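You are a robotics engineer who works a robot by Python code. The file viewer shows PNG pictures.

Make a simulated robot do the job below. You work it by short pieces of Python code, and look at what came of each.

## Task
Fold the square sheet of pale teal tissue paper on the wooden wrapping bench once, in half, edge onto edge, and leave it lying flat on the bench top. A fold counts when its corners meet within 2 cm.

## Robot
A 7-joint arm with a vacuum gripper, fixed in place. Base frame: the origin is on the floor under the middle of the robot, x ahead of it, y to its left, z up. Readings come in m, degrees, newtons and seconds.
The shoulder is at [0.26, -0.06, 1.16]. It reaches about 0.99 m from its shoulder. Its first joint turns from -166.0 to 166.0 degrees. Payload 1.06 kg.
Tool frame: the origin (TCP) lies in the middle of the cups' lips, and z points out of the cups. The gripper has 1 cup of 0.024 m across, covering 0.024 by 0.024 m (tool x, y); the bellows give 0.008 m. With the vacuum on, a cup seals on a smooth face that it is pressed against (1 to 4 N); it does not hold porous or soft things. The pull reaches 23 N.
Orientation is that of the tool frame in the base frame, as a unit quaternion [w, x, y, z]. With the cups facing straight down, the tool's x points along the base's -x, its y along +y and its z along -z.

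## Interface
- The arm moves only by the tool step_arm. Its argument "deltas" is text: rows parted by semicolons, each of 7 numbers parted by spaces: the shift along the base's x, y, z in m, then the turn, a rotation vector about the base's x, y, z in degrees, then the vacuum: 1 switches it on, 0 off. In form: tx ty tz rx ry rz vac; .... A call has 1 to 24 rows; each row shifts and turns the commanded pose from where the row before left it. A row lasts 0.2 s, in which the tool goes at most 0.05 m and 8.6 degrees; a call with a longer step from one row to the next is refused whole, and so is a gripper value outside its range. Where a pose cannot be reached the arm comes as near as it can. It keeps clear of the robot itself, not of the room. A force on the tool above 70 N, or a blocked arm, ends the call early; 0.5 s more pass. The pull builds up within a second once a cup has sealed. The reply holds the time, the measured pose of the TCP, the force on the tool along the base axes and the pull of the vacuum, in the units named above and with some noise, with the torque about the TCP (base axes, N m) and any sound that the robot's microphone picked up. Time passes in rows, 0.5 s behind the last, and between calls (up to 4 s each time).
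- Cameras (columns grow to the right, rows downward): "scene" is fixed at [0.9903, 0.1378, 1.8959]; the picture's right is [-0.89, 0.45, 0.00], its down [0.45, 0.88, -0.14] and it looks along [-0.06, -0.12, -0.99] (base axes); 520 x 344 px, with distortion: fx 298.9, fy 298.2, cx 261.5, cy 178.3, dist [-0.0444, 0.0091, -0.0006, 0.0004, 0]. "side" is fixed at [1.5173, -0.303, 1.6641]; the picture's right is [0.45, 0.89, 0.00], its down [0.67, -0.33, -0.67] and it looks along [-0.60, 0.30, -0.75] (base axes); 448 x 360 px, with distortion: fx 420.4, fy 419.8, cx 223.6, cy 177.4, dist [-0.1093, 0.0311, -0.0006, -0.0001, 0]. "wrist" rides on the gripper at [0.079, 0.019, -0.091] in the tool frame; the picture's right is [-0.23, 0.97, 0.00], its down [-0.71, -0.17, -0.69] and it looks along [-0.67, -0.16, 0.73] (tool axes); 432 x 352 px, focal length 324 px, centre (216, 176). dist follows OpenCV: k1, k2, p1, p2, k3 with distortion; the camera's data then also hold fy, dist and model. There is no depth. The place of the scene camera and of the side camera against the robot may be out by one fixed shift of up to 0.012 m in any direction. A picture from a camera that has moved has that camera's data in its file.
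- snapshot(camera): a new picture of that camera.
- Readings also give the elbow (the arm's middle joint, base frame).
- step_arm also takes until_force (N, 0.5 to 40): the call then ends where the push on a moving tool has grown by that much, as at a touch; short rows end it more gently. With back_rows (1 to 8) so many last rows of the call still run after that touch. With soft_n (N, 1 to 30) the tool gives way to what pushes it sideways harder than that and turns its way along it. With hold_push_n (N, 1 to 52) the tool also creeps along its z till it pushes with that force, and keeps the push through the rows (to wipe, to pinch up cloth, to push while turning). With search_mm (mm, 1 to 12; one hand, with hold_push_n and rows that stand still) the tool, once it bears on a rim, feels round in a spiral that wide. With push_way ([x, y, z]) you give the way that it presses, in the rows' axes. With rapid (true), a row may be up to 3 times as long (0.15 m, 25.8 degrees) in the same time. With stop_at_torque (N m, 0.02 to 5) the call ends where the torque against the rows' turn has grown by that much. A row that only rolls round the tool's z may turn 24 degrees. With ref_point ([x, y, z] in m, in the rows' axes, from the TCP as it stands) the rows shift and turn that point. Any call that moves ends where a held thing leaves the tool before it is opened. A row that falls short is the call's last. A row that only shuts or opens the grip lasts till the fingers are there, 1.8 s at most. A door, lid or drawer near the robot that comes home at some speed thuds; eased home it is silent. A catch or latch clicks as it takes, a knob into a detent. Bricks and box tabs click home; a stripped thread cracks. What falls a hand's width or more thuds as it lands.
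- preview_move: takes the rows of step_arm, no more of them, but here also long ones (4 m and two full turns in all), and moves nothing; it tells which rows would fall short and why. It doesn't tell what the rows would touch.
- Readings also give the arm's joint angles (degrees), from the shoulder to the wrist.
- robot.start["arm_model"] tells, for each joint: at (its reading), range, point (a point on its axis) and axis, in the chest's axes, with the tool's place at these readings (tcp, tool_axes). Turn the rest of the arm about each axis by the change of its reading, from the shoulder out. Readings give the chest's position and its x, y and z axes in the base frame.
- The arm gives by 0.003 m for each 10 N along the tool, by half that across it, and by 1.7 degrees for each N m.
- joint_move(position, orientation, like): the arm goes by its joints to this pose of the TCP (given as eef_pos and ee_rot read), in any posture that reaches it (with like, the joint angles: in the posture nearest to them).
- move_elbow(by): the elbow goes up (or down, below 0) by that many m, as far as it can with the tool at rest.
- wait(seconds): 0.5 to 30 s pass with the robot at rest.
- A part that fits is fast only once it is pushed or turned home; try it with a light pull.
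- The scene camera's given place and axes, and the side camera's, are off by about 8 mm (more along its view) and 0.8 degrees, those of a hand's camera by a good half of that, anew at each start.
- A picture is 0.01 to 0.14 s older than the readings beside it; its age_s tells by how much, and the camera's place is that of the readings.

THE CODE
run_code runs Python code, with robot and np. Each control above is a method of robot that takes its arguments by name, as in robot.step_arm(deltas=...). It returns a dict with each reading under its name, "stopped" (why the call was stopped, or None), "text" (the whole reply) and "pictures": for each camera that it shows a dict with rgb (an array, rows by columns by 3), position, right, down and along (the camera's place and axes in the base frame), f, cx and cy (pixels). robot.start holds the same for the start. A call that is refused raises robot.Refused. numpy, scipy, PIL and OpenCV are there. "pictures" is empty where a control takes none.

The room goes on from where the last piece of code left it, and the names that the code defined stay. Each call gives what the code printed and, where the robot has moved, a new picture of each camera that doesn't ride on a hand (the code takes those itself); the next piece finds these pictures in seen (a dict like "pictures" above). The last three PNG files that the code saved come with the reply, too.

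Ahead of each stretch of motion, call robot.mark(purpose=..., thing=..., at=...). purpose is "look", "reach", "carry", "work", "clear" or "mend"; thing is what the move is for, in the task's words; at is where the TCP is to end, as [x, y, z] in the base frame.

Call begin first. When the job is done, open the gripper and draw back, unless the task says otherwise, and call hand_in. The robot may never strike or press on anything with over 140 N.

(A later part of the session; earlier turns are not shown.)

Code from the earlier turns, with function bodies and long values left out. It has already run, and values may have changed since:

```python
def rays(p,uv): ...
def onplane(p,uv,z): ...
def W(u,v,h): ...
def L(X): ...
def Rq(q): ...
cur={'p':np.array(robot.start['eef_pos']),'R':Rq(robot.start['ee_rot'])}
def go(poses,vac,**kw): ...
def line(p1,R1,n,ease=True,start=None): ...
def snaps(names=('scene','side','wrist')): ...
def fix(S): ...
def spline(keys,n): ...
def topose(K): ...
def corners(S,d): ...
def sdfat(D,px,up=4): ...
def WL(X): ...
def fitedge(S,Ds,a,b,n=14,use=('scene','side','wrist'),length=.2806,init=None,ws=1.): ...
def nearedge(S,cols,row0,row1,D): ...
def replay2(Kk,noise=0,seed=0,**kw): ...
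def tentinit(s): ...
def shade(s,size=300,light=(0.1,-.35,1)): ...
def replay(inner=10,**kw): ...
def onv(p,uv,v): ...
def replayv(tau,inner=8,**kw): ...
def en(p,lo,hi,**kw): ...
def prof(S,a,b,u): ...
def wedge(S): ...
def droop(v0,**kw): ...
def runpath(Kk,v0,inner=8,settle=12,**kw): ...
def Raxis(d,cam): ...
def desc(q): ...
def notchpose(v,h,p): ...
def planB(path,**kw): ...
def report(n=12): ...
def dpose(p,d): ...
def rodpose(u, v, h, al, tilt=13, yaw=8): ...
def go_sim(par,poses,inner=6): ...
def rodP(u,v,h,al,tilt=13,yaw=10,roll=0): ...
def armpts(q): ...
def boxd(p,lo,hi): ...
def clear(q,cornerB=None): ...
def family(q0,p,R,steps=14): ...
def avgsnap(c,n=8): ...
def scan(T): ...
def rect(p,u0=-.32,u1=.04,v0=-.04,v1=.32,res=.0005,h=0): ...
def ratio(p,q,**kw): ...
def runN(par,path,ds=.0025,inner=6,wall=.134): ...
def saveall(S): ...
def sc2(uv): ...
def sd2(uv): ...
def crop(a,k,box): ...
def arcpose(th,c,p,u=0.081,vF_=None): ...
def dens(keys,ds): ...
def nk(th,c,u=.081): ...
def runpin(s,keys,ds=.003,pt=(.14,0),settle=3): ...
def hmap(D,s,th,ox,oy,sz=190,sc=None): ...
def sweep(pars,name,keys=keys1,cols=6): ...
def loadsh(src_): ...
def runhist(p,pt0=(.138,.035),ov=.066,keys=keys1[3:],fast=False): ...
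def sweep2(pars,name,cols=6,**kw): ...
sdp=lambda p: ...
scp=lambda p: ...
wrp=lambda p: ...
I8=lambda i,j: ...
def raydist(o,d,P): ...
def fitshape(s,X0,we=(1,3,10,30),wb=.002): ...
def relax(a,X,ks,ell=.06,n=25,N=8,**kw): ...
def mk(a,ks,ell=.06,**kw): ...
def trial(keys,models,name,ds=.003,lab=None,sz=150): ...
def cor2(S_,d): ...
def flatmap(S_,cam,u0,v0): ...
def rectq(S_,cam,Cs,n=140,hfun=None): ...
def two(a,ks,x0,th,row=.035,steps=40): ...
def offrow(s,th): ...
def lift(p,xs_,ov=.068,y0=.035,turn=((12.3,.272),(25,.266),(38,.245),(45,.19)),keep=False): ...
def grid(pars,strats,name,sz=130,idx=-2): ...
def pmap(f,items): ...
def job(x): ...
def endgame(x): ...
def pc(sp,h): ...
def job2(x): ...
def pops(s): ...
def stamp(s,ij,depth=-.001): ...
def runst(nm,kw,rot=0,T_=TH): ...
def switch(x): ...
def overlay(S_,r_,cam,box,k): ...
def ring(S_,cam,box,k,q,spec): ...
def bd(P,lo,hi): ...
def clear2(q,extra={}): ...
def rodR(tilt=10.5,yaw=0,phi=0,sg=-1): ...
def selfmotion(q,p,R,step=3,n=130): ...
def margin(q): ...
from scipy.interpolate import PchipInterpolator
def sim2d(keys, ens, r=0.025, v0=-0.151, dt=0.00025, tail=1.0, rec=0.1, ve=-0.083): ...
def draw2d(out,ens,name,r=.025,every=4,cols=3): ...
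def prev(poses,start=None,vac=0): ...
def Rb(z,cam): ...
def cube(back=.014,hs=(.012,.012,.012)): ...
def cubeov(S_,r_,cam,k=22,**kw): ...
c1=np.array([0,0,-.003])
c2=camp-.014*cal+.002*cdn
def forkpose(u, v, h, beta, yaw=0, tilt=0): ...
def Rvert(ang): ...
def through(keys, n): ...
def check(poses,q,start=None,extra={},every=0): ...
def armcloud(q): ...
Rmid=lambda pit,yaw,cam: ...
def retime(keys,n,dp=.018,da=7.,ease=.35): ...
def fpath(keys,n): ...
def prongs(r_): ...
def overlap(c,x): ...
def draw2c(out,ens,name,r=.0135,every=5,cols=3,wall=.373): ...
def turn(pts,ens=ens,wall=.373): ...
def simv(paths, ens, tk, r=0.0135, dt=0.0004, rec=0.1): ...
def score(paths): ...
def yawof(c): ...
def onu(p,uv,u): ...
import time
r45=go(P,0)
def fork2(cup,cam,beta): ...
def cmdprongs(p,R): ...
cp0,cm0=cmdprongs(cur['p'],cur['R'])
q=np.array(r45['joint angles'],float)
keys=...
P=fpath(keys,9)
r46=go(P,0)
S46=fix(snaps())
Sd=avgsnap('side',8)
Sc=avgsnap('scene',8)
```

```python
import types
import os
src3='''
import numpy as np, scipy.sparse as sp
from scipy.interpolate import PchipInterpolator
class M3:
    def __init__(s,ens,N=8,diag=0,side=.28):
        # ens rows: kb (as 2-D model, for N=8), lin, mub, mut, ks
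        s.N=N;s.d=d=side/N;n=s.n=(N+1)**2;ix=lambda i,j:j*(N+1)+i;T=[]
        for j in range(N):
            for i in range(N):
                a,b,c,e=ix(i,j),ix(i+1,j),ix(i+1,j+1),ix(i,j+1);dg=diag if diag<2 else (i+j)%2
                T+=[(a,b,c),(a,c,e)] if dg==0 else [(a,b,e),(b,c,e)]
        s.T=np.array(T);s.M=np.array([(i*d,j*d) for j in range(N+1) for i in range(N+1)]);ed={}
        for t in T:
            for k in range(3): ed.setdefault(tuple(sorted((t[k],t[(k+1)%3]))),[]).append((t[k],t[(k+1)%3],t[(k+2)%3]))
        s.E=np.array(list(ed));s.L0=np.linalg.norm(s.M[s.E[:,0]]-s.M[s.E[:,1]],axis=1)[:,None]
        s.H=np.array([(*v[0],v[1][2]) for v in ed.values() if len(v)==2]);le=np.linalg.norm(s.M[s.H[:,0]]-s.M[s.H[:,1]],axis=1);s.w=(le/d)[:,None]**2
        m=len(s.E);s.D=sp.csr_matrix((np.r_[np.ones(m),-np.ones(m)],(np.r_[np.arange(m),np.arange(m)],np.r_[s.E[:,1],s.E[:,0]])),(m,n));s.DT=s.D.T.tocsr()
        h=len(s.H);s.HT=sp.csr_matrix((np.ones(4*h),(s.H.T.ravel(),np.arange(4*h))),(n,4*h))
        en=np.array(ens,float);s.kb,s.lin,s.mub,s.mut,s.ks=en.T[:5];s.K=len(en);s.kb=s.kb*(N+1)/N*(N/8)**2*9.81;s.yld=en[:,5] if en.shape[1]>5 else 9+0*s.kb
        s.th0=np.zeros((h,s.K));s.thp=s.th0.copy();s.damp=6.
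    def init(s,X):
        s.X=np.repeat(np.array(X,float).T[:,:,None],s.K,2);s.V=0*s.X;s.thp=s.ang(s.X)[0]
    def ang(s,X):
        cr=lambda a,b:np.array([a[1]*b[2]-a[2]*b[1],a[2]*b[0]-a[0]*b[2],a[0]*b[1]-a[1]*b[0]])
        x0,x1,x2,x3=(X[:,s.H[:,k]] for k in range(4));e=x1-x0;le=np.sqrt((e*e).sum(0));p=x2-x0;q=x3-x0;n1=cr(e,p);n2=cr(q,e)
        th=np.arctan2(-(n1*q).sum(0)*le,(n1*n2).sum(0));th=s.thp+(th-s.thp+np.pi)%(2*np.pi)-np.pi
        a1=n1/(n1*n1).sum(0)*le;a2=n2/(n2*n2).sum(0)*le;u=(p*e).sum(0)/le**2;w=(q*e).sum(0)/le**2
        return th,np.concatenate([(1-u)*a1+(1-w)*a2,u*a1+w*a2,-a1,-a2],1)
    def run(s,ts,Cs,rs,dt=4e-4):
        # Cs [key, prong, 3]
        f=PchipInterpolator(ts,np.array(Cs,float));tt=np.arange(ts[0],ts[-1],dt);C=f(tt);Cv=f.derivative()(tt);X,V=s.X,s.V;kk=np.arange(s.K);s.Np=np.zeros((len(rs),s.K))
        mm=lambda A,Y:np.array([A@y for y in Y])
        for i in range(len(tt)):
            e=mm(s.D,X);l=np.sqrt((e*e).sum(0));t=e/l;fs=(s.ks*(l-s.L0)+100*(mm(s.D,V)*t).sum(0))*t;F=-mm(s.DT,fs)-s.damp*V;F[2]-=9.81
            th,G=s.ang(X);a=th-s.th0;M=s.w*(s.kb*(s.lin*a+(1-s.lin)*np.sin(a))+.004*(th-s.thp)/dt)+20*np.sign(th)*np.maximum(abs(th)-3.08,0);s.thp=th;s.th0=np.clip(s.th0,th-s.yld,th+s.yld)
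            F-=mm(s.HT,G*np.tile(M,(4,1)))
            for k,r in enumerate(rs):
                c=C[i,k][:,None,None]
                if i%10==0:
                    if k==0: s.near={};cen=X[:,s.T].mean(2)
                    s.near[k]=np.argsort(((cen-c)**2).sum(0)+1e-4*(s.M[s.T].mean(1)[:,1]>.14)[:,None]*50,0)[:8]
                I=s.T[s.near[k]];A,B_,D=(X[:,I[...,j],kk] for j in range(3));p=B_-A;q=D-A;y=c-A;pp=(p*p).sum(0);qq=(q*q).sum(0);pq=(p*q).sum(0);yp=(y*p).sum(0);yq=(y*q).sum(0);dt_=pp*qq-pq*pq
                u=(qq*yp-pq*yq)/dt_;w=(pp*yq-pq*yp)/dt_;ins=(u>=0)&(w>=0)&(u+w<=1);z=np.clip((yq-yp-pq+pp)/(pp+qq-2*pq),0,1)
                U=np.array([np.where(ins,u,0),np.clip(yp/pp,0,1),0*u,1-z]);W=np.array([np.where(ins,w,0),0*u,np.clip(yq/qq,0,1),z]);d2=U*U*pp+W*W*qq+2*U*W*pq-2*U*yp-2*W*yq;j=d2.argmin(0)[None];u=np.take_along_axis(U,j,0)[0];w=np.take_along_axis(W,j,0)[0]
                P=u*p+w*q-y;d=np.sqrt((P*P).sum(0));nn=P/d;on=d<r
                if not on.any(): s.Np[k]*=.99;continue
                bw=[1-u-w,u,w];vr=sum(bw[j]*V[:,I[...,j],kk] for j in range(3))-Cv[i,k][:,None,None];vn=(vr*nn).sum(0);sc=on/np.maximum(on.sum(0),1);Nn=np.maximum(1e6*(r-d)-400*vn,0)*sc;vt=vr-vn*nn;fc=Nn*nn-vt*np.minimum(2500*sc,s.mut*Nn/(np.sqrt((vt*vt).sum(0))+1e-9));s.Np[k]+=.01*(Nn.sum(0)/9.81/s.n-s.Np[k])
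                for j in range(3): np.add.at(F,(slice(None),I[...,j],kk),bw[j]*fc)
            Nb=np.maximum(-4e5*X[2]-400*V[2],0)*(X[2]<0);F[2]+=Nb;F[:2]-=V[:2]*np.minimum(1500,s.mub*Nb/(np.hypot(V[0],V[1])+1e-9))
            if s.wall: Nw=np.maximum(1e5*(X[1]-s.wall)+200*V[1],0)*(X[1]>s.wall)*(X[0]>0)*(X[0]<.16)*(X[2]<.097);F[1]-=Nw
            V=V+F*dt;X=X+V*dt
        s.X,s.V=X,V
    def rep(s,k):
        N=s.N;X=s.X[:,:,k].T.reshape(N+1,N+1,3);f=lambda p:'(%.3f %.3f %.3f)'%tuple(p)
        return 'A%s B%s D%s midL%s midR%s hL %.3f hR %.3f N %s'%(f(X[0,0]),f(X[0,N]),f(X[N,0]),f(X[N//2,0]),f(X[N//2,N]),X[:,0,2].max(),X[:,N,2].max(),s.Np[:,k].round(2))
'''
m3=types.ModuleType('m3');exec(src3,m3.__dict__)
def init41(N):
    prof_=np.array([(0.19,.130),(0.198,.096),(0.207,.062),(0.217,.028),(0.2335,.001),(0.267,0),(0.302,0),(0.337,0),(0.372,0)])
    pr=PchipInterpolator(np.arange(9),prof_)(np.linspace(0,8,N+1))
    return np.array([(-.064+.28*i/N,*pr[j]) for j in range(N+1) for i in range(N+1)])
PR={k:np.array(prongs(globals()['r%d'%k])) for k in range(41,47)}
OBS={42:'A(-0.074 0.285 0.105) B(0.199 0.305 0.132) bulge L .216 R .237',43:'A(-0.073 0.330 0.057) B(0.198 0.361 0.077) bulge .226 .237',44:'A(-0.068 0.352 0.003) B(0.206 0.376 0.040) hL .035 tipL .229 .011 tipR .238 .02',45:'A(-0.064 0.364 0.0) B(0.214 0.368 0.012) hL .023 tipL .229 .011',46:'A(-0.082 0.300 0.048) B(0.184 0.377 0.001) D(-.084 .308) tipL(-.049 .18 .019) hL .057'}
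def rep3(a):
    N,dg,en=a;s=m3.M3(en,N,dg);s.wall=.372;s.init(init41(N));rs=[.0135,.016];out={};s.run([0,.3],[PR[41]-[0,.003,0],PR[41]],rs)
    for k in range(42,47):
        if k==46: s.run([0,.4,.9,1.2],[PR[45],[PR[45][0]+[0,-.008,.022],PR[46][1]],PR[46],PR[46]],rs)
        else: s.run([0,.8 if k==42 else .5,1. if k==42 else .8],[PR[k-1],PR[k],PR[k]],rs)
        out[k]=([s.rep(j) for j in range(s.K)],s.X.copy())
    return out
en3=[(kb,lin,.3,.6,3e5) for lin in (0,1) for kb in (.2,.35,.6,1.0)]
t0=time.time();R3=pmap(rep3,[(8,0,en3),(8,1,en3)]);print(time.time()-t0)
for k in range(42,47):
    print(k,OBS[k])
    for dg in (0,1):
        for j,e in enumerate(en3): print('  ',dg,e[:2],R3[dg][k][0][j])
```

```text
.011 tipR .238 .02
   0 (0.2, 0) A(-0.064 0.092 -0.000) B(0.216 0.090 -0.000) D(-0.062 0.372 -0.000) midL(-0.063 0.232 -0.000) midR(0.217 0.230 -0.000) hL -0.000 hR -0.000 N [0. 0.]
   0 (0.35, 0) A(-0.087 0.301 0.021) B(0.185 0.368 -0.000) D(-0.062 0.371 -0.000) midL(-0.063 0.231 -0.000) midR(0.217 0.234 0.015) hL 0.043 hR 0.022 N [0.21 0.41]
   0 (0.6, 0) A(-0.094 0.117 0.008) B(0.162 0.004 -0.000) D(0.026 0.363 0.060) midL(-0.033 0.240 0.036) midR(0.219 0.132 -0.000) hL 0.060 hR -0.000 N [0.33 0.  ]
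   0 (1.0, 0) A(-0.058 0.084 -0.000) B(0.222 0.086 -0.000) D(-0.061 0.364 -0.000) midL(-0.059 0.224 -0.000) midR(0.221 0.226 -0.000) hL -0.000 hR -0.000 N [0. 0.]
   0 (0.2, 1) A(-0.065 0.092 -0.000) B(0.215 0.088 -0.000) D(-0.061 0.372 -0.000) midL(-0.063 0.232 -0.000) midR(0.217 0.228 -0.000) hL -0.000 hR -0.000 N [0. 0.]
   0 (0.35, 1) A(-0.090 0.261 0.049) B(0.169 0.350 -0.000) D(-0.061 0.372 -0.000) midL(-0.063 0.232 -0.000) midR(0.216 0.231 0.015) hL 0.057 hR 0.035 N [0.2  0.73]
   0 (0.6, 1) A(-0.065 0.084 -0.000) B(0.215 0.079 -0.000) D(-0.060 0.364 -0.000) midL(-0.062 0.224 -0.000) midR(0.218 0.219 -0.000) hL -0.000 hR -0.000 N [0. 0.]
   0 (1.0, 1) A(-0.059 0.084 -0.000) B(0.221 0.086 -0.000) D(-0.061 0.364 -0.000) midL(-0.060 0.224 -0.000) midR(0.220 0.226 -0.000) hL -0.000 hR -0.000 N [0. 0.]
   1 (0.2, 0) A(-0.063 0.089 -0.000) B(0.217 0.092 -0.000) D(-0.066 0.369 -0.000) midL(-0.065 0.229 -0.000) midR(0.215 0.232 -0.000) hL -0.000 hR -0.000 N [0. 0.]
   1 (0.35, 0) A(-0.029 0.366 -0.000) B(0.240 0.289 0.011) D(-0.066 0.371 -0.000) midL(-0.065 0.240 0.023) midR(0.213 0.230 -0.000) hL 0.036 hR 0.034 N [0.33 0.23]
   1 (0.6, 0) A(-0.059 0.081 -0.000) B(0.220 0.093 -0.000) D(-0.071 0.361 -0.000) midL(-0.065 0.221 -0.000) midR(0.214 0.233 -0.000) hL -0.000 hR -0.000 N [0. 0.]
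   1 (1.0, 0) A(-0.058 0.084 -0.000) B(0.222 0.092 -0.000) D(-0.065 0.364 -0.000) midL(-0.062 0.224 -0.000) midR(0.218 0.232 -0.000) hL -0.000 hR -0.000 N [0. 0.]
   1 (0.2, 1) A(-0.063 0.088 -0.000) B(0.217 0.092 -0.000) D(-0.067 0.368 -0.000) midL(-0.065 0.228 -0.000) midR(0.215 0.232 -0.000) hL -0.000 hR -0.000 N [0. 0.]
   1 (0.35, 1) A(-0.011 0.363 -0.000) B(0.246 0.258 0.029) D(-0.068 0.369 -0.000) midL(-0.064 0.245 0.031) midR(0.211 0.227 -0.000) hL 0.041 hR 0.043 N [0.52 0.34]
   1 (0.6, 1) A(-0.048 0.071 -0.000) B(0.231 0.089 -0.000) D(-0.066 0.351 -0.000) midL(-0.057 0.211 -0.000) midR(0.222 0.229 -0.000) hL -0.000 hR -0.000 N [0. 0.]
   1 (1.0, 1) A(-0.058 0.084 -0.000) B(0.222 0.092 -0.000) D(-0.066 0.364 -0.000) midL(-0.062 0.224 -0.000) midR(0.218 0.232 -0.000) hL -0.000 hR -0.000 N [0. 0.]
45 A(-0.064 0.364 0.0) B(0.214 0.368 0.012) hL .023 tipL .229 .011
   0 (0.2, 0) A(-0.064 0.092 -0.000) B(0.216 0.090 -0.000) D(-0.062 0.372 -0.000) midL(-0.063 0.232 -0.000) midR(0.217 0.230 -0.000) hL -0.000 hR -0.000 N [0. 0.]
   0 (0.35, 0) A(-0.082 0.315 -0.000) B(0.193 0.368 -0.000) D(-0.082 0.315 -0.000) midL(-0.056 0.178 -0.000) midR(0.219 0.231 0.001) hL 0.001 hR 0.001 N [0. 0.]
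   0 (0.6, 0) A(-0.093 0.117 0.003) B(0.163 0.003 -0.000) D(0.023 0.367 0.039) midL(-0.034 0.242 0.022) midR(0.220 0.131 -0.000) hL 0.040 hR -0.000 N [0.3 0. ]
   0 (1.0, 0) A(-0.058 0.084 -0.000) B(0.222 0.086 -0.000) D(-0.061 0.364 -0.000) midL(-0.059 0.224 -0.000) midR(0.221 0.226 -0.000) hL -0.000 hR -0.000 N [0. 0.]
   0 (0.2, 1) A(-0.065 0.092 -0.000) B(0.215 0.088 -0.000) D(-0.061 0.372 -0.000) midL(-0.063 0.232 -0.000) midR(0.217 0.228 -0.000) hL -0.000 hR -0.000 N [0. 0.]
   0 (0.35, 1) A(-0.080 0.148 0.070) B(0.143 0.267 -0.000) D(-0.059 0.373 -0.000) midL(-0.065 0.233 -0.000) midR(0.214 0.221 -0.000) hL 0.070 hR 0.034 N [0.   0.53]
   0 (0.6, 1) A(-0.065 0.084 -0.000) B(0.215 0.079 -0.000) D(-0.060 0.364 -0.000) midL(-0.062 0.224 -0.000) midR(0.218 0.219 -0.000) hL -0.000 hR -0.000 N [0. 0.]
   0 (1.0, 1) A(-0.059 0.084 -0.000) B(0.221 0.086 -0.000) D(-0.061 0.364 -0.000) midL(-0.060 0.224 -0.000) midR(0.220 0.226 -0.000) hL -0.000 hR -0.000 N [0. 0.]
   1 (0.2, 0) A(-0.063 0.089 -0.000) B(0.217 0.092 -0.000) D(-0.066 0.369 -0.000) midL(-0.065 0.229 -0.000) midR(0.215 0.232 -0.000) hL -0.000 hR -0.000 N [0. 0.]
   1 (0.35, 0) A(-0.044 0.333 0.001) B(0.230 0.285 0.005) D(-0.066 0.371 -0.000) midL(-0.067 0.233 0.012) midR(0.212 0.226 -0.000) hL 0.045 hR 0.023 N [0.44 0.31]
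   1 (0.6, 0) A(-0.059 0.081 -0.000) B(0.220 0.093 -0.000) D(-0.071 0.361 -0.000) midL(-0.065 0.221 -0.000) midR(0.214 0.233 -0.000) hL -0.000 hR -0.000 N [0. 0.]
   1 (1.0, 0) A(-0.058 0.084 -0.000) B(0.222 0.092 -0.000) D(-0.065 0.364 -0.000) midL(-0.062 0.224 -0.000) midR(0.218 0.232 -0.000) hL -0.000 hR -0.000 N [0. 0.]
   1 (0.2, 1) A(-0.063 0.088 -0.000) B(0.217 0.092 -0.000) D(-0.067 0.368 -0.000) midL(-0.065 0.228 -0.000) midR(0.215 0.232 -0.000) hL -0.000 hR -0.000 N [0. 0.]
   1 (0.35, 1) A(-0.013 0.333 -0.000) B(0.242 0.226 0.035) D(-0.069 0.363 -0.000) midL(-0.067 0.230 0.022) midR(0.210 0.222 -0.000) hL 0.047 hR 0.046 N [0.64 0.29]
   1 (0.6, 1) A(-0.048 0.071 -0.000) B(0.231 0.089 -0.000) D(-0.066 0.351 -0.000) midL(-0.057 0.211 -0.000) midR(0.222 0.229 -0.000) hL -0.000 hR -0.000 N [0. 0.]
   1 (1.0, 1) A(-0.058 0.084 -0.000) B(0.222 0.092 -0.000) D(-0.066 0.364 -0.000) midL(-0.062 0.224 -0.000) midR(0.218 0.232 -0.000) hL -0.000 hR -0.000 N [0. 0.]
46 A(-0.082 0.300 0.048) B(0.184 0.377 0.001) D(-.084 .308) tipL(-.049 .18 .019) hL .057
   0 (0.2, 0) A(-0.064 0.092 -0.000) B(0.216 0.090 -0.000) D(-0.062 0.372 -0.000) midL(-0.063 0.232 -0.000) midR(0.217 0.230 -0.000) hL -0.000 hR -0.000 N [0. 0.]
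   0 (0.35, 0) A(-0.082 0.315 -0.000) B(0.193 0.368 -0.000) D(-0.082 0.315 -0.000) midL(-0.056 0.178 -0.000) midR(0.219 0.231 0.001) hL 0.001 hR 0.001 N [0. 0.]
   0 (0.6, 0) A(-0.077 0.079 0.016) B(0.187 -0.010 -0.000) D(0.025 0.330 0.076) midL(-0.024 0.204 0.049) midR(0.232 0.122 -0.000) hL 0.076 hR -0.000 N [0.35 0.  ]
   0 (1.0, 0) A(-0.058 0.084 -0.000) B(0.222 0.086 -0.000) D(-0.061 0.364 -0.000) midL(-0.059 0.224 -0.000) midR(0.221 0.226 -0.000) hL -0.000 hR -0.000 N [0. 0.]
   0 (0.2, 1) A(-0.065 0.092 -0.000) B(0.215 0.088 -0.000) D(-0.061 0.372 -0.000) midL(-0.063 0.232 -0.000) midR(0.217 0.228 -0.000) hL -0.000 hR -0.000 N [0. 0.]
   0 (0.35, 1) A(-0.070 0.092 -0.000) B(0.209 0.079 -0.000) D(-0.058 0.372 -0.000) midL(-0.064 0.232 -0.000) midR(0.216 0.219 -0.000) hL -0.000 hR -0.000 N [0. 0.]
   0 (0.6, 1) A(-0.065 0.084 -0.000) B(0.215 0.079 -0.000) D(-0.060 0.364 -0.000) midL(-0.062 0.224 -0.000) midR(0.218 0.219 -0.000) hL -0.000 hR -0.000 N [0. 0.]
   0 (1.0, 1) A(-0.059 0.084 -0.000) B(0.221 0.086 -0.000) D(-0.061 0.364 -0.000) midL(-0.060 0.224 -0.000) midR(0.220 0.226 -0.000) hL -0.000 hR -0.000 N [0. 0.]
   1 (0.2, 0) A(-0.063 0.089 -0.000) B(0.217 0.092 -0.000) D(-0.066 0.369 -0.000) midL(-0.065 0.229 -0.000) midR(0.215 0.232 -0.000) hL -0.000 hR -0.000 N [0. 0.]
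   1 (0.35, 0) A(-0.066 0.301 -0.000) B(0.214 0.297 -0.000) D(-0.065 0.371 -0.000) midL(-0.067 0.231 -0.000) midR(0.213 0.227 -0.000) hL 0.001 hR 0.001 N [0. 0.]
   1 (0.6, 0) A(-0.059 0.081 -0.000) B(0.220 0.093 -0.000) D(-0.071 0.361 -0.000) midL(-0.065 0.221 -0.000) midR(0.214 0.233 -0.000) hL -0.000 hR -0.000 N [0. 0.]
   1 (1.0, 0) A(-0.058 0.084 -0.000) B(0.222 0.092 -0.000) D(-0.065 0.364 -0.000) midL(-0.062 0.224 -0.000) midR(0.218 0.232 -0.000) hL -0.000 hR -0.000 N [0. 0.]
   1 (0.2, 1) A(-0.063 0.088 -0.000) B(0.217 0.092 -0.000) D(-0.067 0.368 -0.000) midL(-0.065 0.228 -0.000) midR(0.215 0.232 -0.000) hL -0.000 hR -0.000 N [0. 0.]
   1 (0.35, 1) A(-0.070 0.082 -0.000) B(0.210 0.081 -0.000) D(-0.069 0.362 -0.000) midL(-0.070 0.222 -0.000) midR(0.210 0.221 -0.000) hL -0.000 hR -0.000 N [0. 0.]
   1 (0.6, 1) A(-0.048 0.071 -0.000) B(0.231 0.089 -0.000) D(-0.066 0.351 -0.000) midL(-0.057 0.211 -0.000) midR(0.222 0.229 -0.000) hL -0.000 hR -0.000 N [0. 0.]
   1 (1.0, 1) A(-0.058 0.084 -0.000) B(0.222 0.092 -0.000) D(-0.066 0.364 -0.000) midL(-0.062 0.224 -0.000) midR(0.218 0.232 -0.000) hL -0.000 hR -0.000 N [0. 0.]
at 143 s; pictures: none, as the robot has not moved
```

```python
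def initfold(N,vf=.3665,hh=.004):
    X=[]
    for j in range(N+1):
        for i in range(N+1):
            s_=abs(j-N/2)*.28/N;top=j<N/2
            X.append((-.0637+.28*i/N,vf-.14+s_+.002*(i/N),hh if top else hh/2 if s_==0 else 0))
    X=np.array(X).reshape(N+1,N+1,3)
    # teardrop on the left, as seen
    for j in range(N+1):
        s_=abs(j-N/2)*.28/N;b=np.sin(np.pi*min(s_/.07,1))*.018;w=np.linspace(1,.2,N+1)
        if j<N/2: X[j,:,2]+=b*w
        if j==N/2: X[j,:,2]+=.008*w
    return X.reshape(-1,3)
def rep4(a):
    N,dg,en=a;s=m3.M3(en,N,dg);s.wall=0;s.init(initfold(N));rs=[.0135,.016];out={};s.damp=25;s.run([0,.5],[PR[45],PR[45]],rs);s.damp=6;out[45]=([s.rep(j) for j in range(s.K)],s.X.copy())
    s.run([0,.5,1.,1.4],[PR[45],[PR[45][0]+[0,-.008,.022],PR[46][1]],PR[46],PR[46]],rs);out[46]=([s.rep(j) for j in range(s.K)],s.X.copy())
    return out
en4=[(kb,lin,.3,1.,3e5) for lin in (0,1) for kb in (.35,.6,1.0,2.)]
t0=time.time();jobs=[(8,0,en4),(8,1,en4)];R4=pmap(rep4,jobs);print(time.time()-t0)
for k in (45,46):
    print(k,OBS[k])
    for jb,R_ in zip(jobs,R4):
        for j,e in enumerate(en4): print('  ',jb[:2],e[:2],R_[k][0][j].replace('0.','.'))
```

```text
10.877686500549316
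45 A(-0.064 0.364 0.0) B(0.214 0.368 0.012) hL .023 tipL .229 .011
   (8, 0) (0.35, 0) A(-.064 .366 -.000) B(.216 .368 -.000) D(-.064 .366 -.000) midL(-.063 .226 -.000) midR(.217 .228 .001) hL .001 hR .001 N [. .]
   (8, 0) (0.6, 0) A(-.064 .366 -.000) B(.216 .368 -.000) D(-.064 .366 -.000) midL(-.063 .226 -.000) midR(.217 .228 .001) hL .001 hR .001 N [. .]
   (8, 0) (1.0, 0) A(-.064 .366 -.000) B(.216 .368 -.000) D(-.064 .366 -.000) midL(-.063 .226 -.000) midR(.217 .228 .001) hL .001 hR .001 N [. .]
   (8, 0) (2.0, 0) A(-.065 .366 .003) B(.215 .369 .001) D(-.064 .367 -.000) midL(-.063 .227 .001) midR(.217 .229 .011) hL .009 hR .012 N [.26 .24]
   (8, 0) (0.35, 1) A(-.081 .321 .011) B(.194 .370 .002) D(-.049 .371 -.000) midL(-.060 .232 -.000) midR(.215 .238 .036) hL .039 hR .036 N [.79 1.14]
   (8, 0) (0.6, 1) A(-.086 .300 .023) B(.186 .354 .002) D(-.042 .371 -.000) midL(-.060 .232 -.000) midR(.214 .223 .035) hL .048 hR .035 N [.92 1.87]
   (8, 0) (1.0, 1) A(-.090 .285 .038) B(.181 .330 .000) D(-.034 .369 -.000) midL(-.063 .232 -.000) midR(.210 .203 .037) hL .053 hR .037 N [.87 2.09]
   (8, 0) (2.0, 1) A(-.081 .246 .118) B(.158 .300 -.001) D(-.034 .358 .000) midL(-.063 .223 .012) midR(.212 .185 .028) hL .118 hR .040 N [.17 3.08]
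   (8, 1) (0.35, 0) A(-.064 .366 -.000) B(.216 .368 -.000) D(-.064 .366 -.000) midL(-.063 .226 .001) midR(.217 .228 -.000) hL .001 hR .001 N [. .]
   (8, 1) (0.6, 0) A(-.064 .366 -.000) B(.216 .368 -.000) D(-.065 .366 -.000) midL(-.063 .226 .001) midR(.217 .228 -.000) hL .001 hR .001 N [. .]
   (8, 1) (1.0, 0) A(-.064 .366 -.000) B(.216 .368 -.000) D(-.064 .366 -.000) midL(-.064 .226 .001) midR(.216 .228 -.000) hL .001 hR .001 N [. .]
   (8, 1) (2.0, 0) A(-.063 .367 .000) B(.217 .367 .009) D(-.064 .366 -.000) midL(-.063 .227 .011) midR(.217 .229 .001) hL .011 hR .013 N [.33 .35]
   (8, 1) (0.35, 1) A(-.054 .364 -.000) B(.225 .353 .006) D(-.082 .323 -.000) midL(-.058 .237 .048) midR(.216 .230 -.000) hL .048 hR .028 N [.61 1.19]
   (8, 1) (0.6, 1) A(-.041 .366 .002) B(.235 .323 .006) D(-.087 .310 -.000) midL(-.060 .241 .051) midR(.212 .220 -.000) hL .051 hR .033 N [.93 1.78]
   (8, 1) (1.0, 1) A(-.031 .355 .003) B(.239 .288 .010) D(-.092 .310 -.000) midL(-.064 .233 .054) midR(.206 .216 -.001) hL .054 hR .039 N [1.56 2.39]
   (8, 1) (2.0, 1) A(-.036 .306 -.000) B(.235 .242 .028) D(-.099 .301 .001) midL(-.072 .212 .066) midR(.197 .198 -.000) hL .076 hR .050 N [1.46 1.62]
46 A(-0.082 0.300 0.048) B(0.184 0.377 0.001) D(-.084 .308) tipL(-.049 .18 .019) hL .057
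   (8, 0) (0.35, 0) A(-.064 .366 -.000) B(.216 .368 -.000) D(-.064 .366 -.000) midL(-.063 .226 -.000) midR(.217 .228 .001) hL .001 hR .001 N [. .]
   (8, 0) (0.6, 0) A(-.064 .366 -.000) B(.216 .368 -.000) D(-.064 .366 -.000) midL(-.063 .226 -.000) midR(.217 .228 .001) hL .001 hR .001 N [. .]
   (8, 0) (1.0, 0) A(-.064 .366 -.000) B(.216 .368 -.000) D(-.064 .366 -.000) midL(-.063 .226 -.000) midR(.217 .228 .001) hL .001 hR .001 N [. .]
   (8, 0) (2.0, 0) A(-.065 .349 .115) B(.205 .365 .039) D(-.057 .408 .001) midL(-.079 .272 .014) midR(.198 .231 -.001) hL .115 hR .039 N [1.61 2.22]
   (8, 0) (0.35, 1) A(-.090 .240 .051) B(.177 .300 -.000) D(-.040 .369 -.000) midL(-.062 .230 -.000) midR(.214 .192 .017) hL .053 hR .045 N [.22 .56]
   (8, 0) (0.6, 1) A(-.094 .094 -.000) B(.179 .032 -.000) D(-.033 .367 -.000) midL(-.063 .230 -.000) midR(.210 .169 -.000) hL -.000 hR -.000 N [. .]
   (8, 0) (1.0, 1) A(-.099 .091 -.000) B(.172 .020 -.000) D(-.028 .362 -.000) midL(-.064 .227 -.000) midR(.207 .156 -.000) hL -.000 hR -.000 N [. .]
   (8, 0) (2.0, 1) A(-.099 .070 -.000) B(.171 -.002 -.000) D(-.028 .340 -.000) midL(-.064 .205 -.000) midR(.207 .134 -.000) hL -.000 hR -.000 N [. .]
   (8, 1) (0.35, 0) A(-.064 .366 -.000) B(.216 .368 -.000) D(-.064 .366 -.000) midL(-.063 .226 .001) midR(.217 .228 -.000) hL .001 hR .001 N [. .]
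   (8, 1) (0.6, 0) A(-.064 .366 -.000) B(.216 .368 -.000) D(-.065 .366 -.000) midL(-.063 .226 .001) midR(.217 .228 -.000) hL .001 hR .001 N [. .]
   (8, 1) (1.0, 0) A(-.064 .366 -.000) B(.216 .368 -.000) D(-.064 .366 -.000) midL(-.064 .226 .001) midR(.216 .228 -.000) hL .001 hR .001 N [. .]
   (8, 1) (2.0, 0) A(-.028 .179 .065) B(.235 .250 .074) D(-.099 .445 .041) midL(-.065 .313 .068) midR(.198 .382 .059) hL .073 hR .074 N [.   .07]
   (8, 1) (0.35, 1) A(-.037 .340 -.000) B(.236 .279 .004) D(-.089 .305 -.000) midL(-.065 .214 .048) midR(.209 .208 -.000) hL .048 hR .038 N [.31 .73]
   (8, 1) (0.6, 1) A(-.025 .306 .009) B(.224 .227 .100) D(-.094 .299 -.000) midL(-.077 .186 .034) midR(.200 .192 .006) hL .046 hR .100 N [.54 .02]
   (8, 1) (1.0, 1) A(-.064 .023 -.000) B(.215 .050 -.000) D(-.092 .301 -.000) midL(-.078 .162 -.000) midR(.201 .190 -.000) hL -.000 hR -.000 N [. .]
   (8, 1) (2.0, 1) A(-.091 -.000 -.000) B(.188 .024 -.000) D(-.115 .279 -.000) midL(-.103 .139 -.000) midR(.176 .164 -.000) hL -.000 hR -.000 N [. .]
at 143 s; pictures: none, as the robot has not moved
```

```python
def rep5(a):
    N,dg,en=a;s=m3.M3(en,N,dg);s.wall=0;s.init(initfold(N));rs=[.0135,.016];out={};s.damp=25;dt=4e-4 if N<=12 else 3e-4;s.run([0,.5],[PR[45],PR[45]],rs,dt);s.damp=6;out[45]=([s.rep(j) for j in range(s.K)],s.X.copy())
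    s.run([0,.5,1.,1.4],[PR[45],[PR[45][0]+[0,-.008,.022],PR[46][1]],PR[46],PR[46]],rs,dt);out[46]=([s.rep(j) for j in range(s.K)],s.X.copy())
    return out
enA=[(kb,0,.3,1.,3e5,9) for kb in (.3,.6,1.0,1.6)]+[(kb,1,.3,1.,3e5,y) for kb,y in ((.35,1.5),(.6,.9),(.6,1.3),(1.,.8),(.1,9),(.2,9))]
t0=time.time();jobs=[(8,0,enA[4:]),(10,0,enA[:4]),(12,0,enA[:4]),(16,0,enA[:3])];R5=pmap(rep5,jobs);print(time.time()-t0)
for k in (45,46):
    print(k,OBS[k])
    for jb,R_ in zip(jobs,R5):
        for j,e in enumerate(jb[2]): print('  ',jb[:2],e[:2],e[5],R_[k][0][j].replace('0.','.'))
```

```text
37.006261348724365
45 A(-0.064 0.364 0.0) B(0.214 0.368 0.012) hL .023 tipL .229 .011
   (8, 0) (0.35, 1) 1.5 A(-.069 .358 .003) B(.211 .370 -.000) D(-.061 .368 -.000) midL(-.063 .228 -.000) midR(.216 .232 .023) hL .023 hR .023 N [.42 .43]
   (8, 0) (0.6, 1) 0.9 A(-.066 .363 .004) B(.214 .369 -.000) D(-.062 .367 -.000) midL(-.063 .227 .001) midR(.216 .230 .016) hL .018 hR .016 N [.43 .36]
   (8, 0) (0.6, 1) 1.3 A(-.068 .359 .006) B(.211 .368 .001) D(-.061 .367 -.000) midL(-.063 .227 .002) midR(.216 .230 .022) hL .023 hR .022 N [.68 .66]
   (8, 0) (1.0, 1) 0.8 A(-.066 .363 .006) B(.214 .368 .001) D(-.062 .367 -.000) midL(-.064 .227 .002) midR(.216 .229 .016) hL .018 hR .016 N [.69 .56]
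   (8, 0) (0.1, 1) 9 A(-.072 .352 -.000) B(.208 .373 -.000) D(-.059 .371 -.000) midL(-.062 .231 -.000) midR(.216 .238 .028) hL .028 hR .028 N [.18 .25]
   (8, 0) (0.2, 1) 9 A(-.075 .342 .003) B(.203 .374 -.000) D(-.055 .372 -.000) midL(-.061 .232 -.000) midR(.215 .240 .034) hL .033 hR .034 N [.5  .61]
   (10, 0) (0.3, 0) 9 A(-.064 .367 -.000) B(.216 .368 -.000) D(-.064 .367 -.000) midL(-.063 .227 -.000) midR(.217 .228 .001) hL .001 hR .001 N [. .]
   (10, 0) (0.6, 0) 9 A(-.066 .365 .002) B(.215 .369 -.000) D(-.063 .367 -.000) midL(-.063 .227 .002) midR(.217 .230 .011) hL .013 hR .012 N [.16 .12]
   (10, 0) (1.0, 0) 9 A(-.067 .361 .011) B(.212 .370 .002) D(-.063 .367 -.000) midL(-.063 .227 .004) midR(.217 .231 .014) hL .024 hR .015 N [.66 .4 ]
   (10, 0) (1.6, 0) 9 A(-.088 .313 .022) B(.185 .371 .006) D(-.062 .363 -.000) midL(-.064 .224 .004) midR(.213 .235 .023) hL .046 hR .024 N [2.39 2.21]
   (12, 0) (0.3, 0) 9 A(-.069 .359 .005) B(.211 .370 -.000) D(-.062 .368 -.000) midL(-.064 .229 .005) midR(.216 .232 .016) hL .026 hR .016 N [.29 .18]
   (12, 0) (0.6, 0) 9 A(-.093 .294 .025) B(.174 .369 .004) D(-.058 .368 -.000) midL(-.063 .229 .001) midR(.213 .237 .027) hL .047 hR .028 N [.9  1.53]
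   (12, 0) (1.0, 0) 9 A(-.092 .226 .112) B(.148 .358 .111) D(-.051 .362 -.000) midL(-.056 .224 .004) midR(.215 .256 .051) hL .112 hR .111 N [.15 .  ]
   (12, 0) (1.6, 0) 9 A(-.075 .138 .099) B(.191 .167 .178) D(-.053 .383 -.000) midL(-.060 .246 .015) midR(.213 .257 .074) hL .099 hR .178 N [.14 .  ]
   (16, 0) (0.3, 0) 9 A(-.096 .288 .025) B(.171 .361 .001) D(-.051 .374 -.000) midL(-.064 .235 -.000) midR(.210 .233 .029) hL .044 hR .031 N [.36 .8 ]
   (16, 0) (0.6, 0) 9 A(-.099 .284 .035) B(.167 .347 .001) D(-.035 .367 -.000) midL(-.062 .230 .000) midR(.207 .221 .037) hL .050 hR .038 N [.53 1.21]
   (16, 0) (1.0, 0) 9 A(-.100 .202 .123) B(.167 .218 .200) D(-.042 .412 -.000) midL(-.068 .279 .016) midR(.204 .257 .072) hL .123 hR .200 N [. .]
46 A(-0.082 0.300 0.048) B(0.184 0.377 0.001) D(-.084 .308) tipL(-.049 .18 .019) hL .057
   (8, 0) (0.35, 1) 1.5 A(-.069 .351 .028) B(.209 .367 -.000) D(-.060 .367 -.000) midL(-.062 .227 .006) midR(.217 .228 .019) hL .041 hR .019 N [.   .55]
   (8, 0) (0.6, 1) 0.9 A(-.067 .359 .025) B(.212 .367 -.000) D(-.062 .367 -.000) midL(-.063 .227 .004) midR(.216 .227 .013) hL .032 hR .013 N [.   .49]
   (8, 0) (0.6, 1) 1.3 A(-.068 .349 .040) B(.208 .362 .000) D(-.061 .363 -.000) midL(-.063 .224 .006) midR(.216 .224 .017) hL .045 hR .017 N [.06 .82]
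   (8, 0) (1.0, 1) 0.8 A(-.066 .358 .035) B(.211 .365 -.000) D(-.062 .367 -.000) midL(-.064 .227 .004) midR(.215 .226 .011) hL .037 hR .011 N [.   .76]
   (8, 0) (0.1, 1) 9 A(-.078 .330 .001) B(.199 .373 -.000) D(-.057 .371 -.000) midL(-.061 .231 -.000) midR(.215 .239 .030) hL .035 hR .030 N [.   .31]
   (8, 0) (0.2, 1) 9 A(-.086 .285 .025) B(.186 .346 -.000) D(-.048 .368 -.000) midL(-.060 .229 -.000) midR(.216 .214 .024) hL .045 hR .024 N [.14 .64]
   (10, 0) (0.3, 0) 9 A(-.064 .367 -.000) B(.216 .368 -.000) D(-.064 .367 -.000) midL(-.063 .227 -.000) midR(.217 .228 .001) hL .001 hR .001 N [. .]
   (10, 0) (0.6, 0) 9 A(-.086 .317 .045) B(.187 .365 -.000) D(-.065 .364 -.000) midL(-.068 .224 .003) midR(.210 .227 .011) hL .052 hR .011 N [.8  .74]
   (10, 0) (1.0, 0) 9 A(-.085 .128 .101) B(.188 .118 .153) D(-.059 .361 .000) midL(-.067 .221 .004) midR(.211 .220 .055) hL .101 hR .153 N [.02 .17]
   (10, 0) (1.6, 0) 9 A(-.110 .080 -.000) B(.161 .010 -.000) D(-.039 .351 -.000) midL(-.075 .216 -.000) midR(.196 .145 -.000) hL -.000 hR -.000 N [. .]
   (12, 0) (0.3, 0) 9 A(-.094 .255 .044) B(.171 .329 -.000) D(-.059 .368 -.000) midL(-.066 .229 -.000) midR(.212 .217 .012) hL .049 hR .032 N [.23 .62]
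   (12, 0) (0.6, 0) 9 A(-.081 .085 -.000) B(.197 .051 -.000) D(-.047 .363 -.000) midL(-.064 .224 -.000) midR(.214 .190 -.000) hL -.000 hR -.000 N [. .]
   (12, 0) (1.0, 0) 9 A(-.043 .081 -.000) B(.236 .100 -.000) D(-.062 .360 -.000) midL(-.052 .221 -.000) midR(.227 .240 -.000) hL -.000 hR -.000 N [. .]
   (12, 0) (1.6, 0) 9 A(-.062 .105 -.000) B(.218 .097 -.000) D(-.054 .385 -.000) midL(-.058 .245 -.000) midR(.222 .237 -.000) hL -.000 hR -.000 N [. .]
   (16, 0) (0.3, 0) 9 A(-.082 .093 -.000) B(.195 .057 -.000) D(-.046 .371 -.000) midL(-.064 .232 -.000) midR(.213 .196 -.000) hL -.000 hR -.000 N [. .]
   (16, 0) (0.6, 0) 9 A(-.091 .083 -.000) B(.182 .022 -.000) D(-.030 .357 -.000) midL(-.060 .220 -.000) midR(.213 .159 -.000) hL -.000 hR -.000 N [. .]
   (16, 0) (1.0, 0) 9 A(-.095 .148 -.000) B(.180 .096 -.000) D(-.043 .423 -.000) midL(-.069 .286 -.000) midR(.206 .234 -.000) hL -.000 hR -.000 N [. .]
at 143 s; pictures: none, as the robot has not moved
```

```python
def camlow(p,R,hs=.011):
    P_=np.array([L(x) for x in p+R.apply(cube(hs=(hs,)*3))]);o=np.argsort(P_[:,2]);return P_[o[:3]]
print(camlow(np.array(r45['eef_pos']),Rq(r45['ee_rot'])).round(4));print(camlow(np.array(r46['eef_pos']),Rq(r46['ee_rot'])).round(4))
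cp0,cm0=cmdprongs(cur['p'],cur['R']);q=np.array(r46['joint angles'],float)
for dv,dh,be in ((0,.035,51),(-.045,.035,51),(-.045,.035,60),(-.045,-.03,51),(-.045,-.03,40)):
    k=fork2(cp0+[0,dv,dh],cm0,be);p,R=forkpose(*k);print(np.round(k,3),cmdprongs(p,R)[0].round(3),camlow(p,R)[:2].round(4).tolist());check(line(p,R,6),q)
```

```text
[[0.1372 0.2692 0.0075]
 [0.1588 0.2649 0.0079]
 [0.1403 0.2857 0.0218]]
[[0.1567 0.2678 0.0045]
 [0.1352 0.2657 0.0086]
 [0.1577 0.285  0.0181]]
[  0.088   0.262   0.052  51.      3.968 -23.556] [0.027 0.258 0.079] [[0.1522, 0.266, 0.0053], [0.1323, 0.2643, 0.0145]]
step 0.007 2.8 margin 33 dq 1 err 0.0000 {'bench': (0.006, 'cam', 2), 'cart': (0.136, 'upper', 0), 'box': (0.089, 'cam', 0), 'disp': (0.077, 'fend', 5), 'shelf': (0.105, 'fend', 0)} 
   q [ -4  83  61  60  29 -79 -48] elbow [ 0.16 -0.13  0.29] wrist [0.206 0.188 0.114] fore-end [0.203 0.213 0.177]
[  0.092   0.242   0.05   51.     22.36  -22.007] [0.035 0.219 0.075] [[0.1525, 0.2671, 0.0054], [0.134, 0.2591, 0.014]]
step 0.010 4.5 margin 21 dq 5 err 0.0000 {'bench': (0.006, 'cam', 2), 'cart': (0.136, 'upper', 0), 'box': (0.087, 'cam', 2), 'disp': (0.053, 'fend', 5), 'shelf': (0.096, 'fend', 4)} 
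   q [ -7  85  62  54  36 -94 -47] elbow [ 0.18 -0.12  0.28] wrist [0.225 0.209 0.115] fore-end [0.214 0.232 0.178]
[  0.092   0.242   0.05   60.     22.36  -22.007] [0.035 0.219 0.075] [[0.1537, 0.2646, 0.0056], [0.1351, 0.2567, 0.0143]]
step 0.010 5.2 margin 20 dq 5 err 0.0000 {'bench': (0.006, 'cam', 5), 'cart': (0.135, 'upper', 4), 'box': (0.087, 'cam', 1), 'disp': (0.048, 'wrist', 5), 'shelf': (0.077, 'fend', 5)} 
   q [-10  85  63  48  40 -95 -57] elbow [ 0.19 -0.11  0.28] wrist [0.223 0.226 0.126] fore-end [0.206 0.247 0.188]
[ 0.087  0.241  0.022 51.    22.36   3.015] [0.026 0.215 0.018] [[0.1399, 0.2615, 0.008], [0.1601, 0.2702, 0.0087]]
step 0.011 4.5 margin 30 dq 2 err 0.0000 {'bench': (0.007, 'cam', 0), 'cart': (0.13, 'upper', 5), 'box': (0.087, 'cam', 2), 'disp': (0.092, 'wrist', 5), 'shelf': (0.103, 'fend', 3)} 
   q [  0  88  72  55  45 -83 -43] elbow [ 0.14 -0.15  0.26] wrist [0.186 0.192 0.127] fore-end [0.151 0.211 0.183]
[ 0.087  0.241  0.022 40.    22.36   3.015] [0.026 0.215 0.018] [[0.1386, 0.2645, 0.0082], [0.1588, 0.2732, 0.009]]
step 0.011 5.0 margin 30 dq 4 err 0.0000 {'bench': (0.006, 'tool', 5), 'cart': (0.13, 'upper', 5), 'box': (0.086, 'cam', 2), 'disp': (0.102, 'wrist', 2), 'shelf': (0.108, 'fend', 0)} 
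   q [  1  88  71  60  38 -82 -30] elbow [ 0.13 -0.16  0.26] wrist [0.194 0.176 0.11 ] fore-end [0.167 0.199 0.168]
at 143 s; pictures: none, as the robot has not moved
```

```python
def forkpiv(corner,beta,yaw,tilt,idx=None):
    p,R=forkpose(0,0,0,beta,yaw,tilt);cb=cube(hs=(.011,)*3)[CI if idx is None else idx];return W(*corner)-R.apply(cb),R
Pc=np.array([L(x) for x in cur['p']+cur['R'].apply(cube(hs=(.011,)*3))]);CI=int(Pc[:,2].argmin());cor=Pc[CI];print(CI,cor)
k0=fork2(cp0,cm0,51);print(k0)
keys=[(0,*cor,51,k0[4],k0[5]),(.25,*cor,51,k0[4],k0[5]-1.8),(.95,*(cor+[0,0,.0007]),51,k0[4],-21),(1.2,*(cor+[0,0,.0008]),51,k0[4],-23)]
P=[forkpiv(k[:3],*k[3:]) for k in spline(keys,6)];qn=check(P,q);print(cmdprongs(*P[-1]))
robot.mark(purpose='work',thing='fold of the tissue paper',at=[float(x) for x in P[-1][0]])
r47=go(P,0)
S47=fix(snaps()); saveall(S47); print(prongs(r47),camlow(np.array(r47['eef_pos']),Rq(r47['ee_rot']))[0])
```

```text
0 [0.15689136 0.26630916 0.00654754]
(np.float64(0.08348556225786774), np.float64(0.2614643155792928), np.float64(0.03658798816484843), 51, np.float64(3.96801544642407), np.float64(-9.682986758832262))
step 0.008 3.0 margin 33 dq 2 err 0.0000 {'bench': (0.007, 'cam', 0), 'cart': (0.136, 'upper', 0), 'box': (0.089, 'cam', 0), 'disp': (0.075, 'fend', 5), 'shelf': (0.105, 'fend', 0)} 
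   q [ -4  83  61  60  29 -79 -48] elbow [ 0.16 -0.13  0.29] wrist [0.209 0.188 0.116] fore-end [0.206 0.213 0.179]
(array([0.03092382, 0.25781832, 0.07966666]), array([0.15379985, 0.26634173, 0.02738355]))
t 144.9 L [0.0278 0.2582 0.0781] z [-0.915  0.356 -0.191] F [0.0, 0.1, -0.4] pull 0.0 stop None q [-4.0, 82.1, 60.8, 60.7, 30.1, -79.1, -47.9]
(array([0.03056972, 0.25717322, 0.07871816]), array([0.1536542 , 0.26598514, 0.02697599])) [0.15683328 0.26596749 0.00695367]
at 145 s; pictures: scene, side, wrist.png, scene.png, side.png
```

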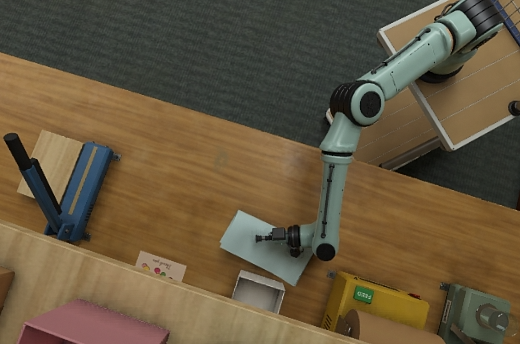

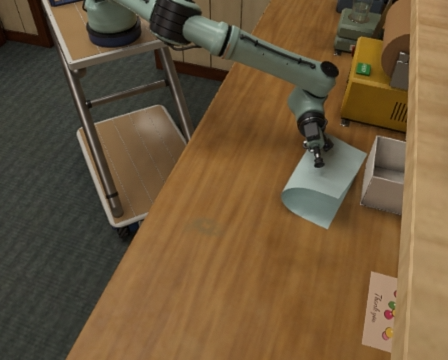

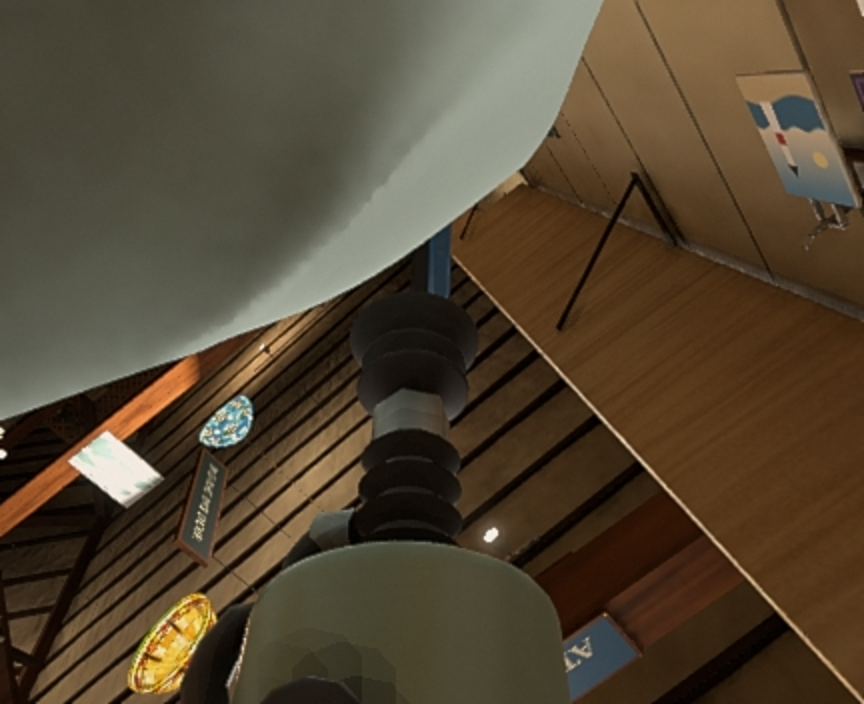

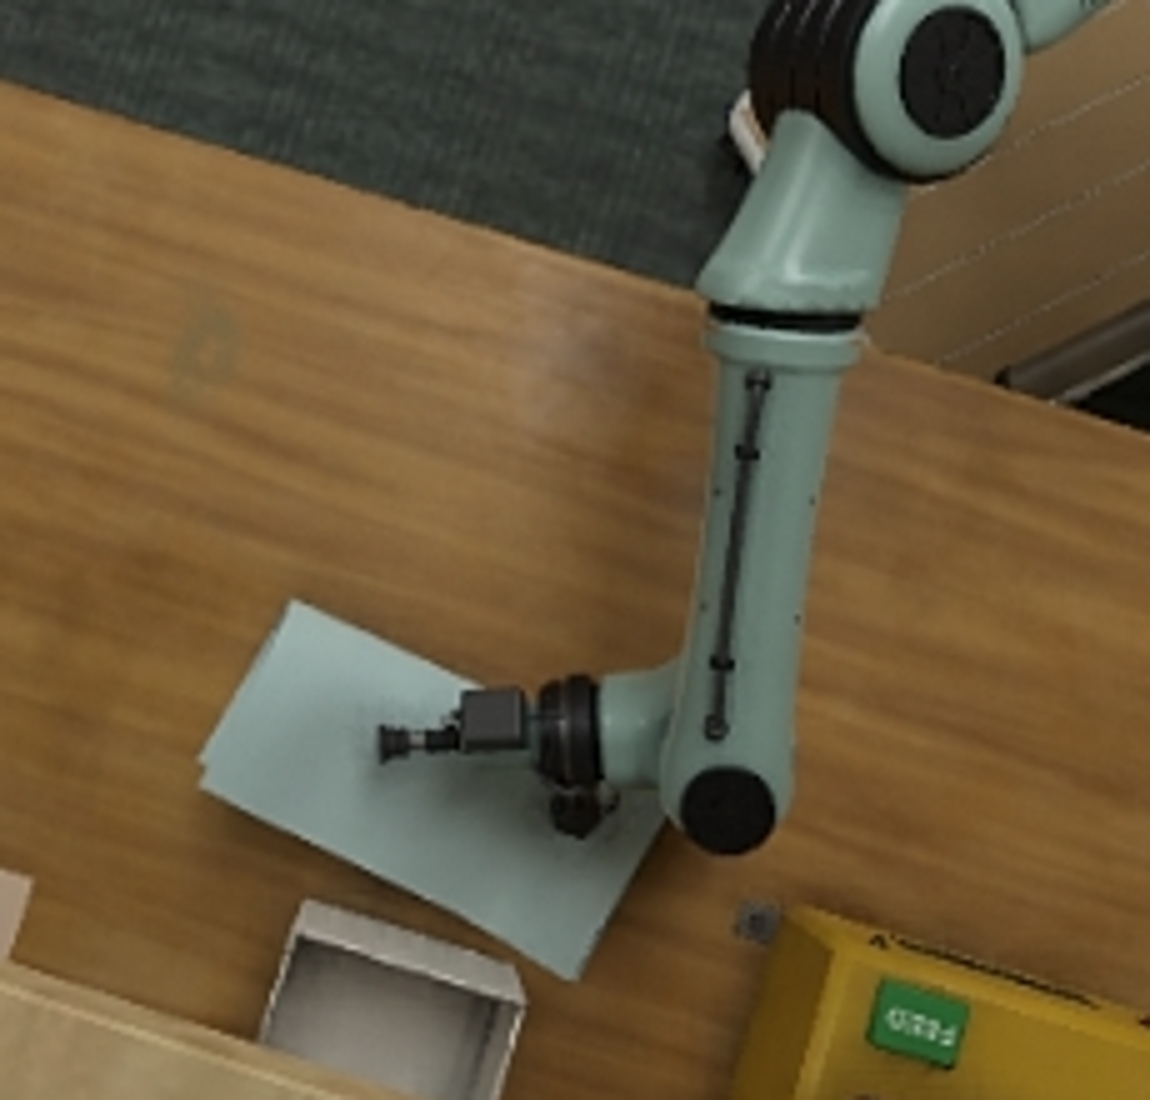

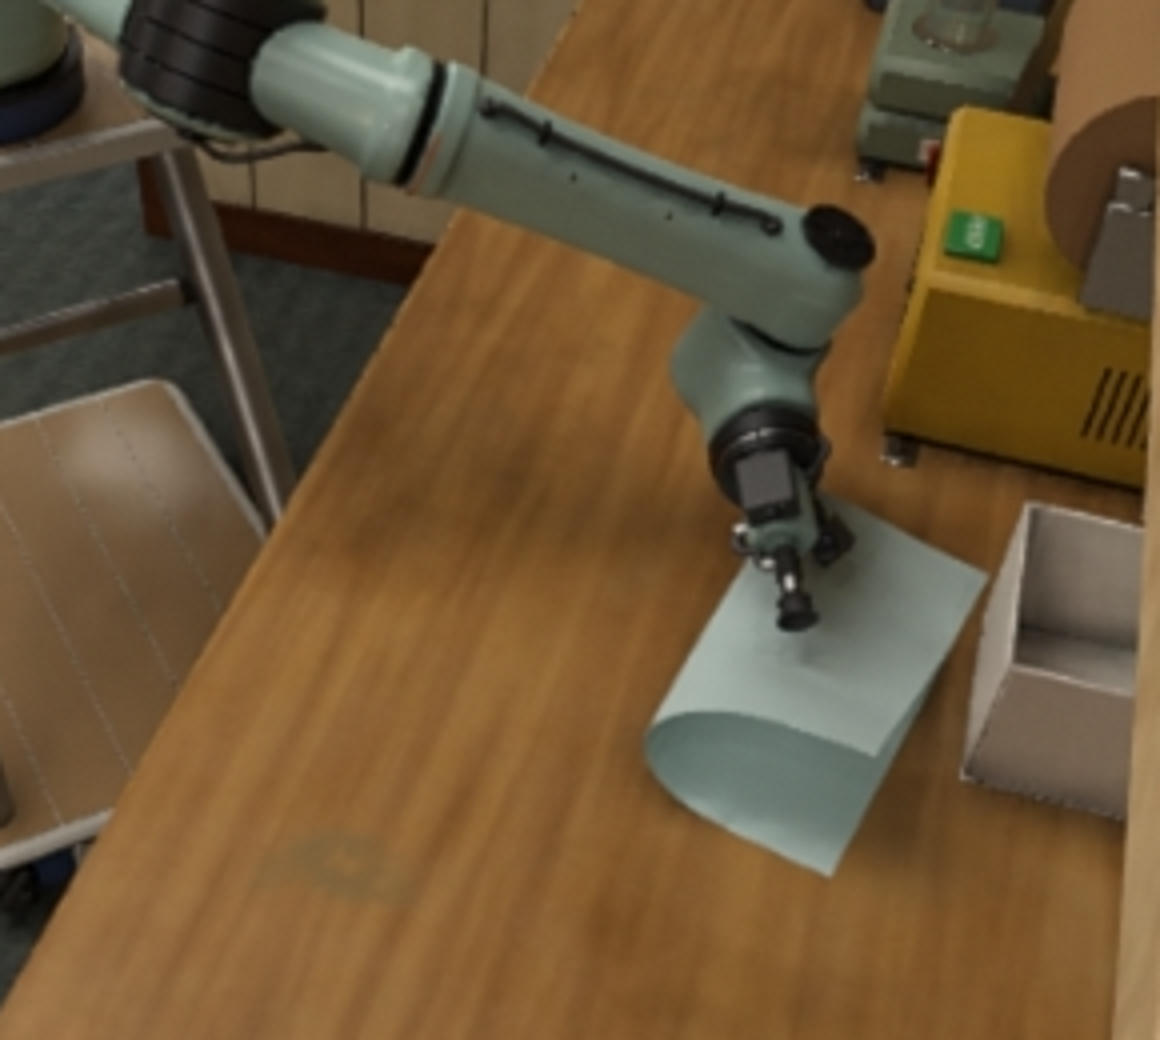

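```python
Sd=avgsnap('side',8);Sc=avgsnap('scene',8)
crop(Sd['rgb'],10,(270,110,385,235)).save('a.png');crop(Sc['rgb'],10,(210,198,325,300)).save('b.png')
c=corners(S47,{'A':((199,765),(875,757)),'B':((574,982),(988,576)),'D':((199,787),(832,877)),'foldL':((292,599),(644,748))})
print(np.linalg.norm(c['B']-c['D']),np.linalg.norm(c['B']-c['A']))
# left-edge profile in the sheet's own frame
ang=np.arctan2(*(c['B']-c['D'])[[1,0]]);ea=np.array([np.cos(ang),np.sin(ang),0]);en_=np.array([-np.sin(ang),np.cos(ang),0]);print(np.degrees(ang))
def onpl(p,uv,X0,n):
    r=rays(p,[uv])[0];o=L(np.array(p['position']));d=L(np.array(p['position'])+r)-o;return o+d*((X0-o)@n)/(d@n)
for px,off in [((875,757),.016),((800,727),.014),((740,712),.012),((690,712),.009),((655,727),.006),((644,750),.004),((655,778),.002),((690,812),0),((750,843),0),((832,877),0)]:
    X=onpl(Sd,sd2(px),c['D']+ea*off,ea);print(px,((X-c['D'])@en_+.14).round(4),X[2].round(4))
print('A',(c['A']-c['D'])@ea,'fold',(c['foldL']-c['D'])@ea)
for X in (prongs(r47)[0],camlow(np.array(r47['eef_pos']),Rq(r47['ee_rot']))[0]): print((X-c['D'])@ea,(X-c['D'])@en_+.14)
```

```text
A [-0.0715  0.3081  0.0912] [0.0055 0.0055]
B [ 0.1905  0.3719 -0.004 ] [0.0002 0.0002]
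D [-0.0781  0.32   -0.006 ] [0.0079 0.0079]
foldL [-0.0547  0.1935  0.0318] [0.0001 0.0001]
0.2735658801284794 0.28594100574336884
10.933393993676583
(875, 757) 0.1315 0.0799
(800, 727) 0.0896 0.0816
(740, 712) 0.0568 0.0766
(690, 712) 0.0306 0.0642
(655, 727) 0.0135 0.0443
(644, 750) 0.0102 0.024
(655, 778) 0.0202 0.0068
(690, 812) 0.0449 -0.0068
(750, 843) 0.0828 -0.0111
(832, 877) 0.1322 -0.0097
A 0.004245367575977791 fold -0.0009747714357039378
0.09478199011687985 0.05766304694411013
0.22042164772975936 0.04234956546837394
at 145 s; pictures: a.png, b.png
```

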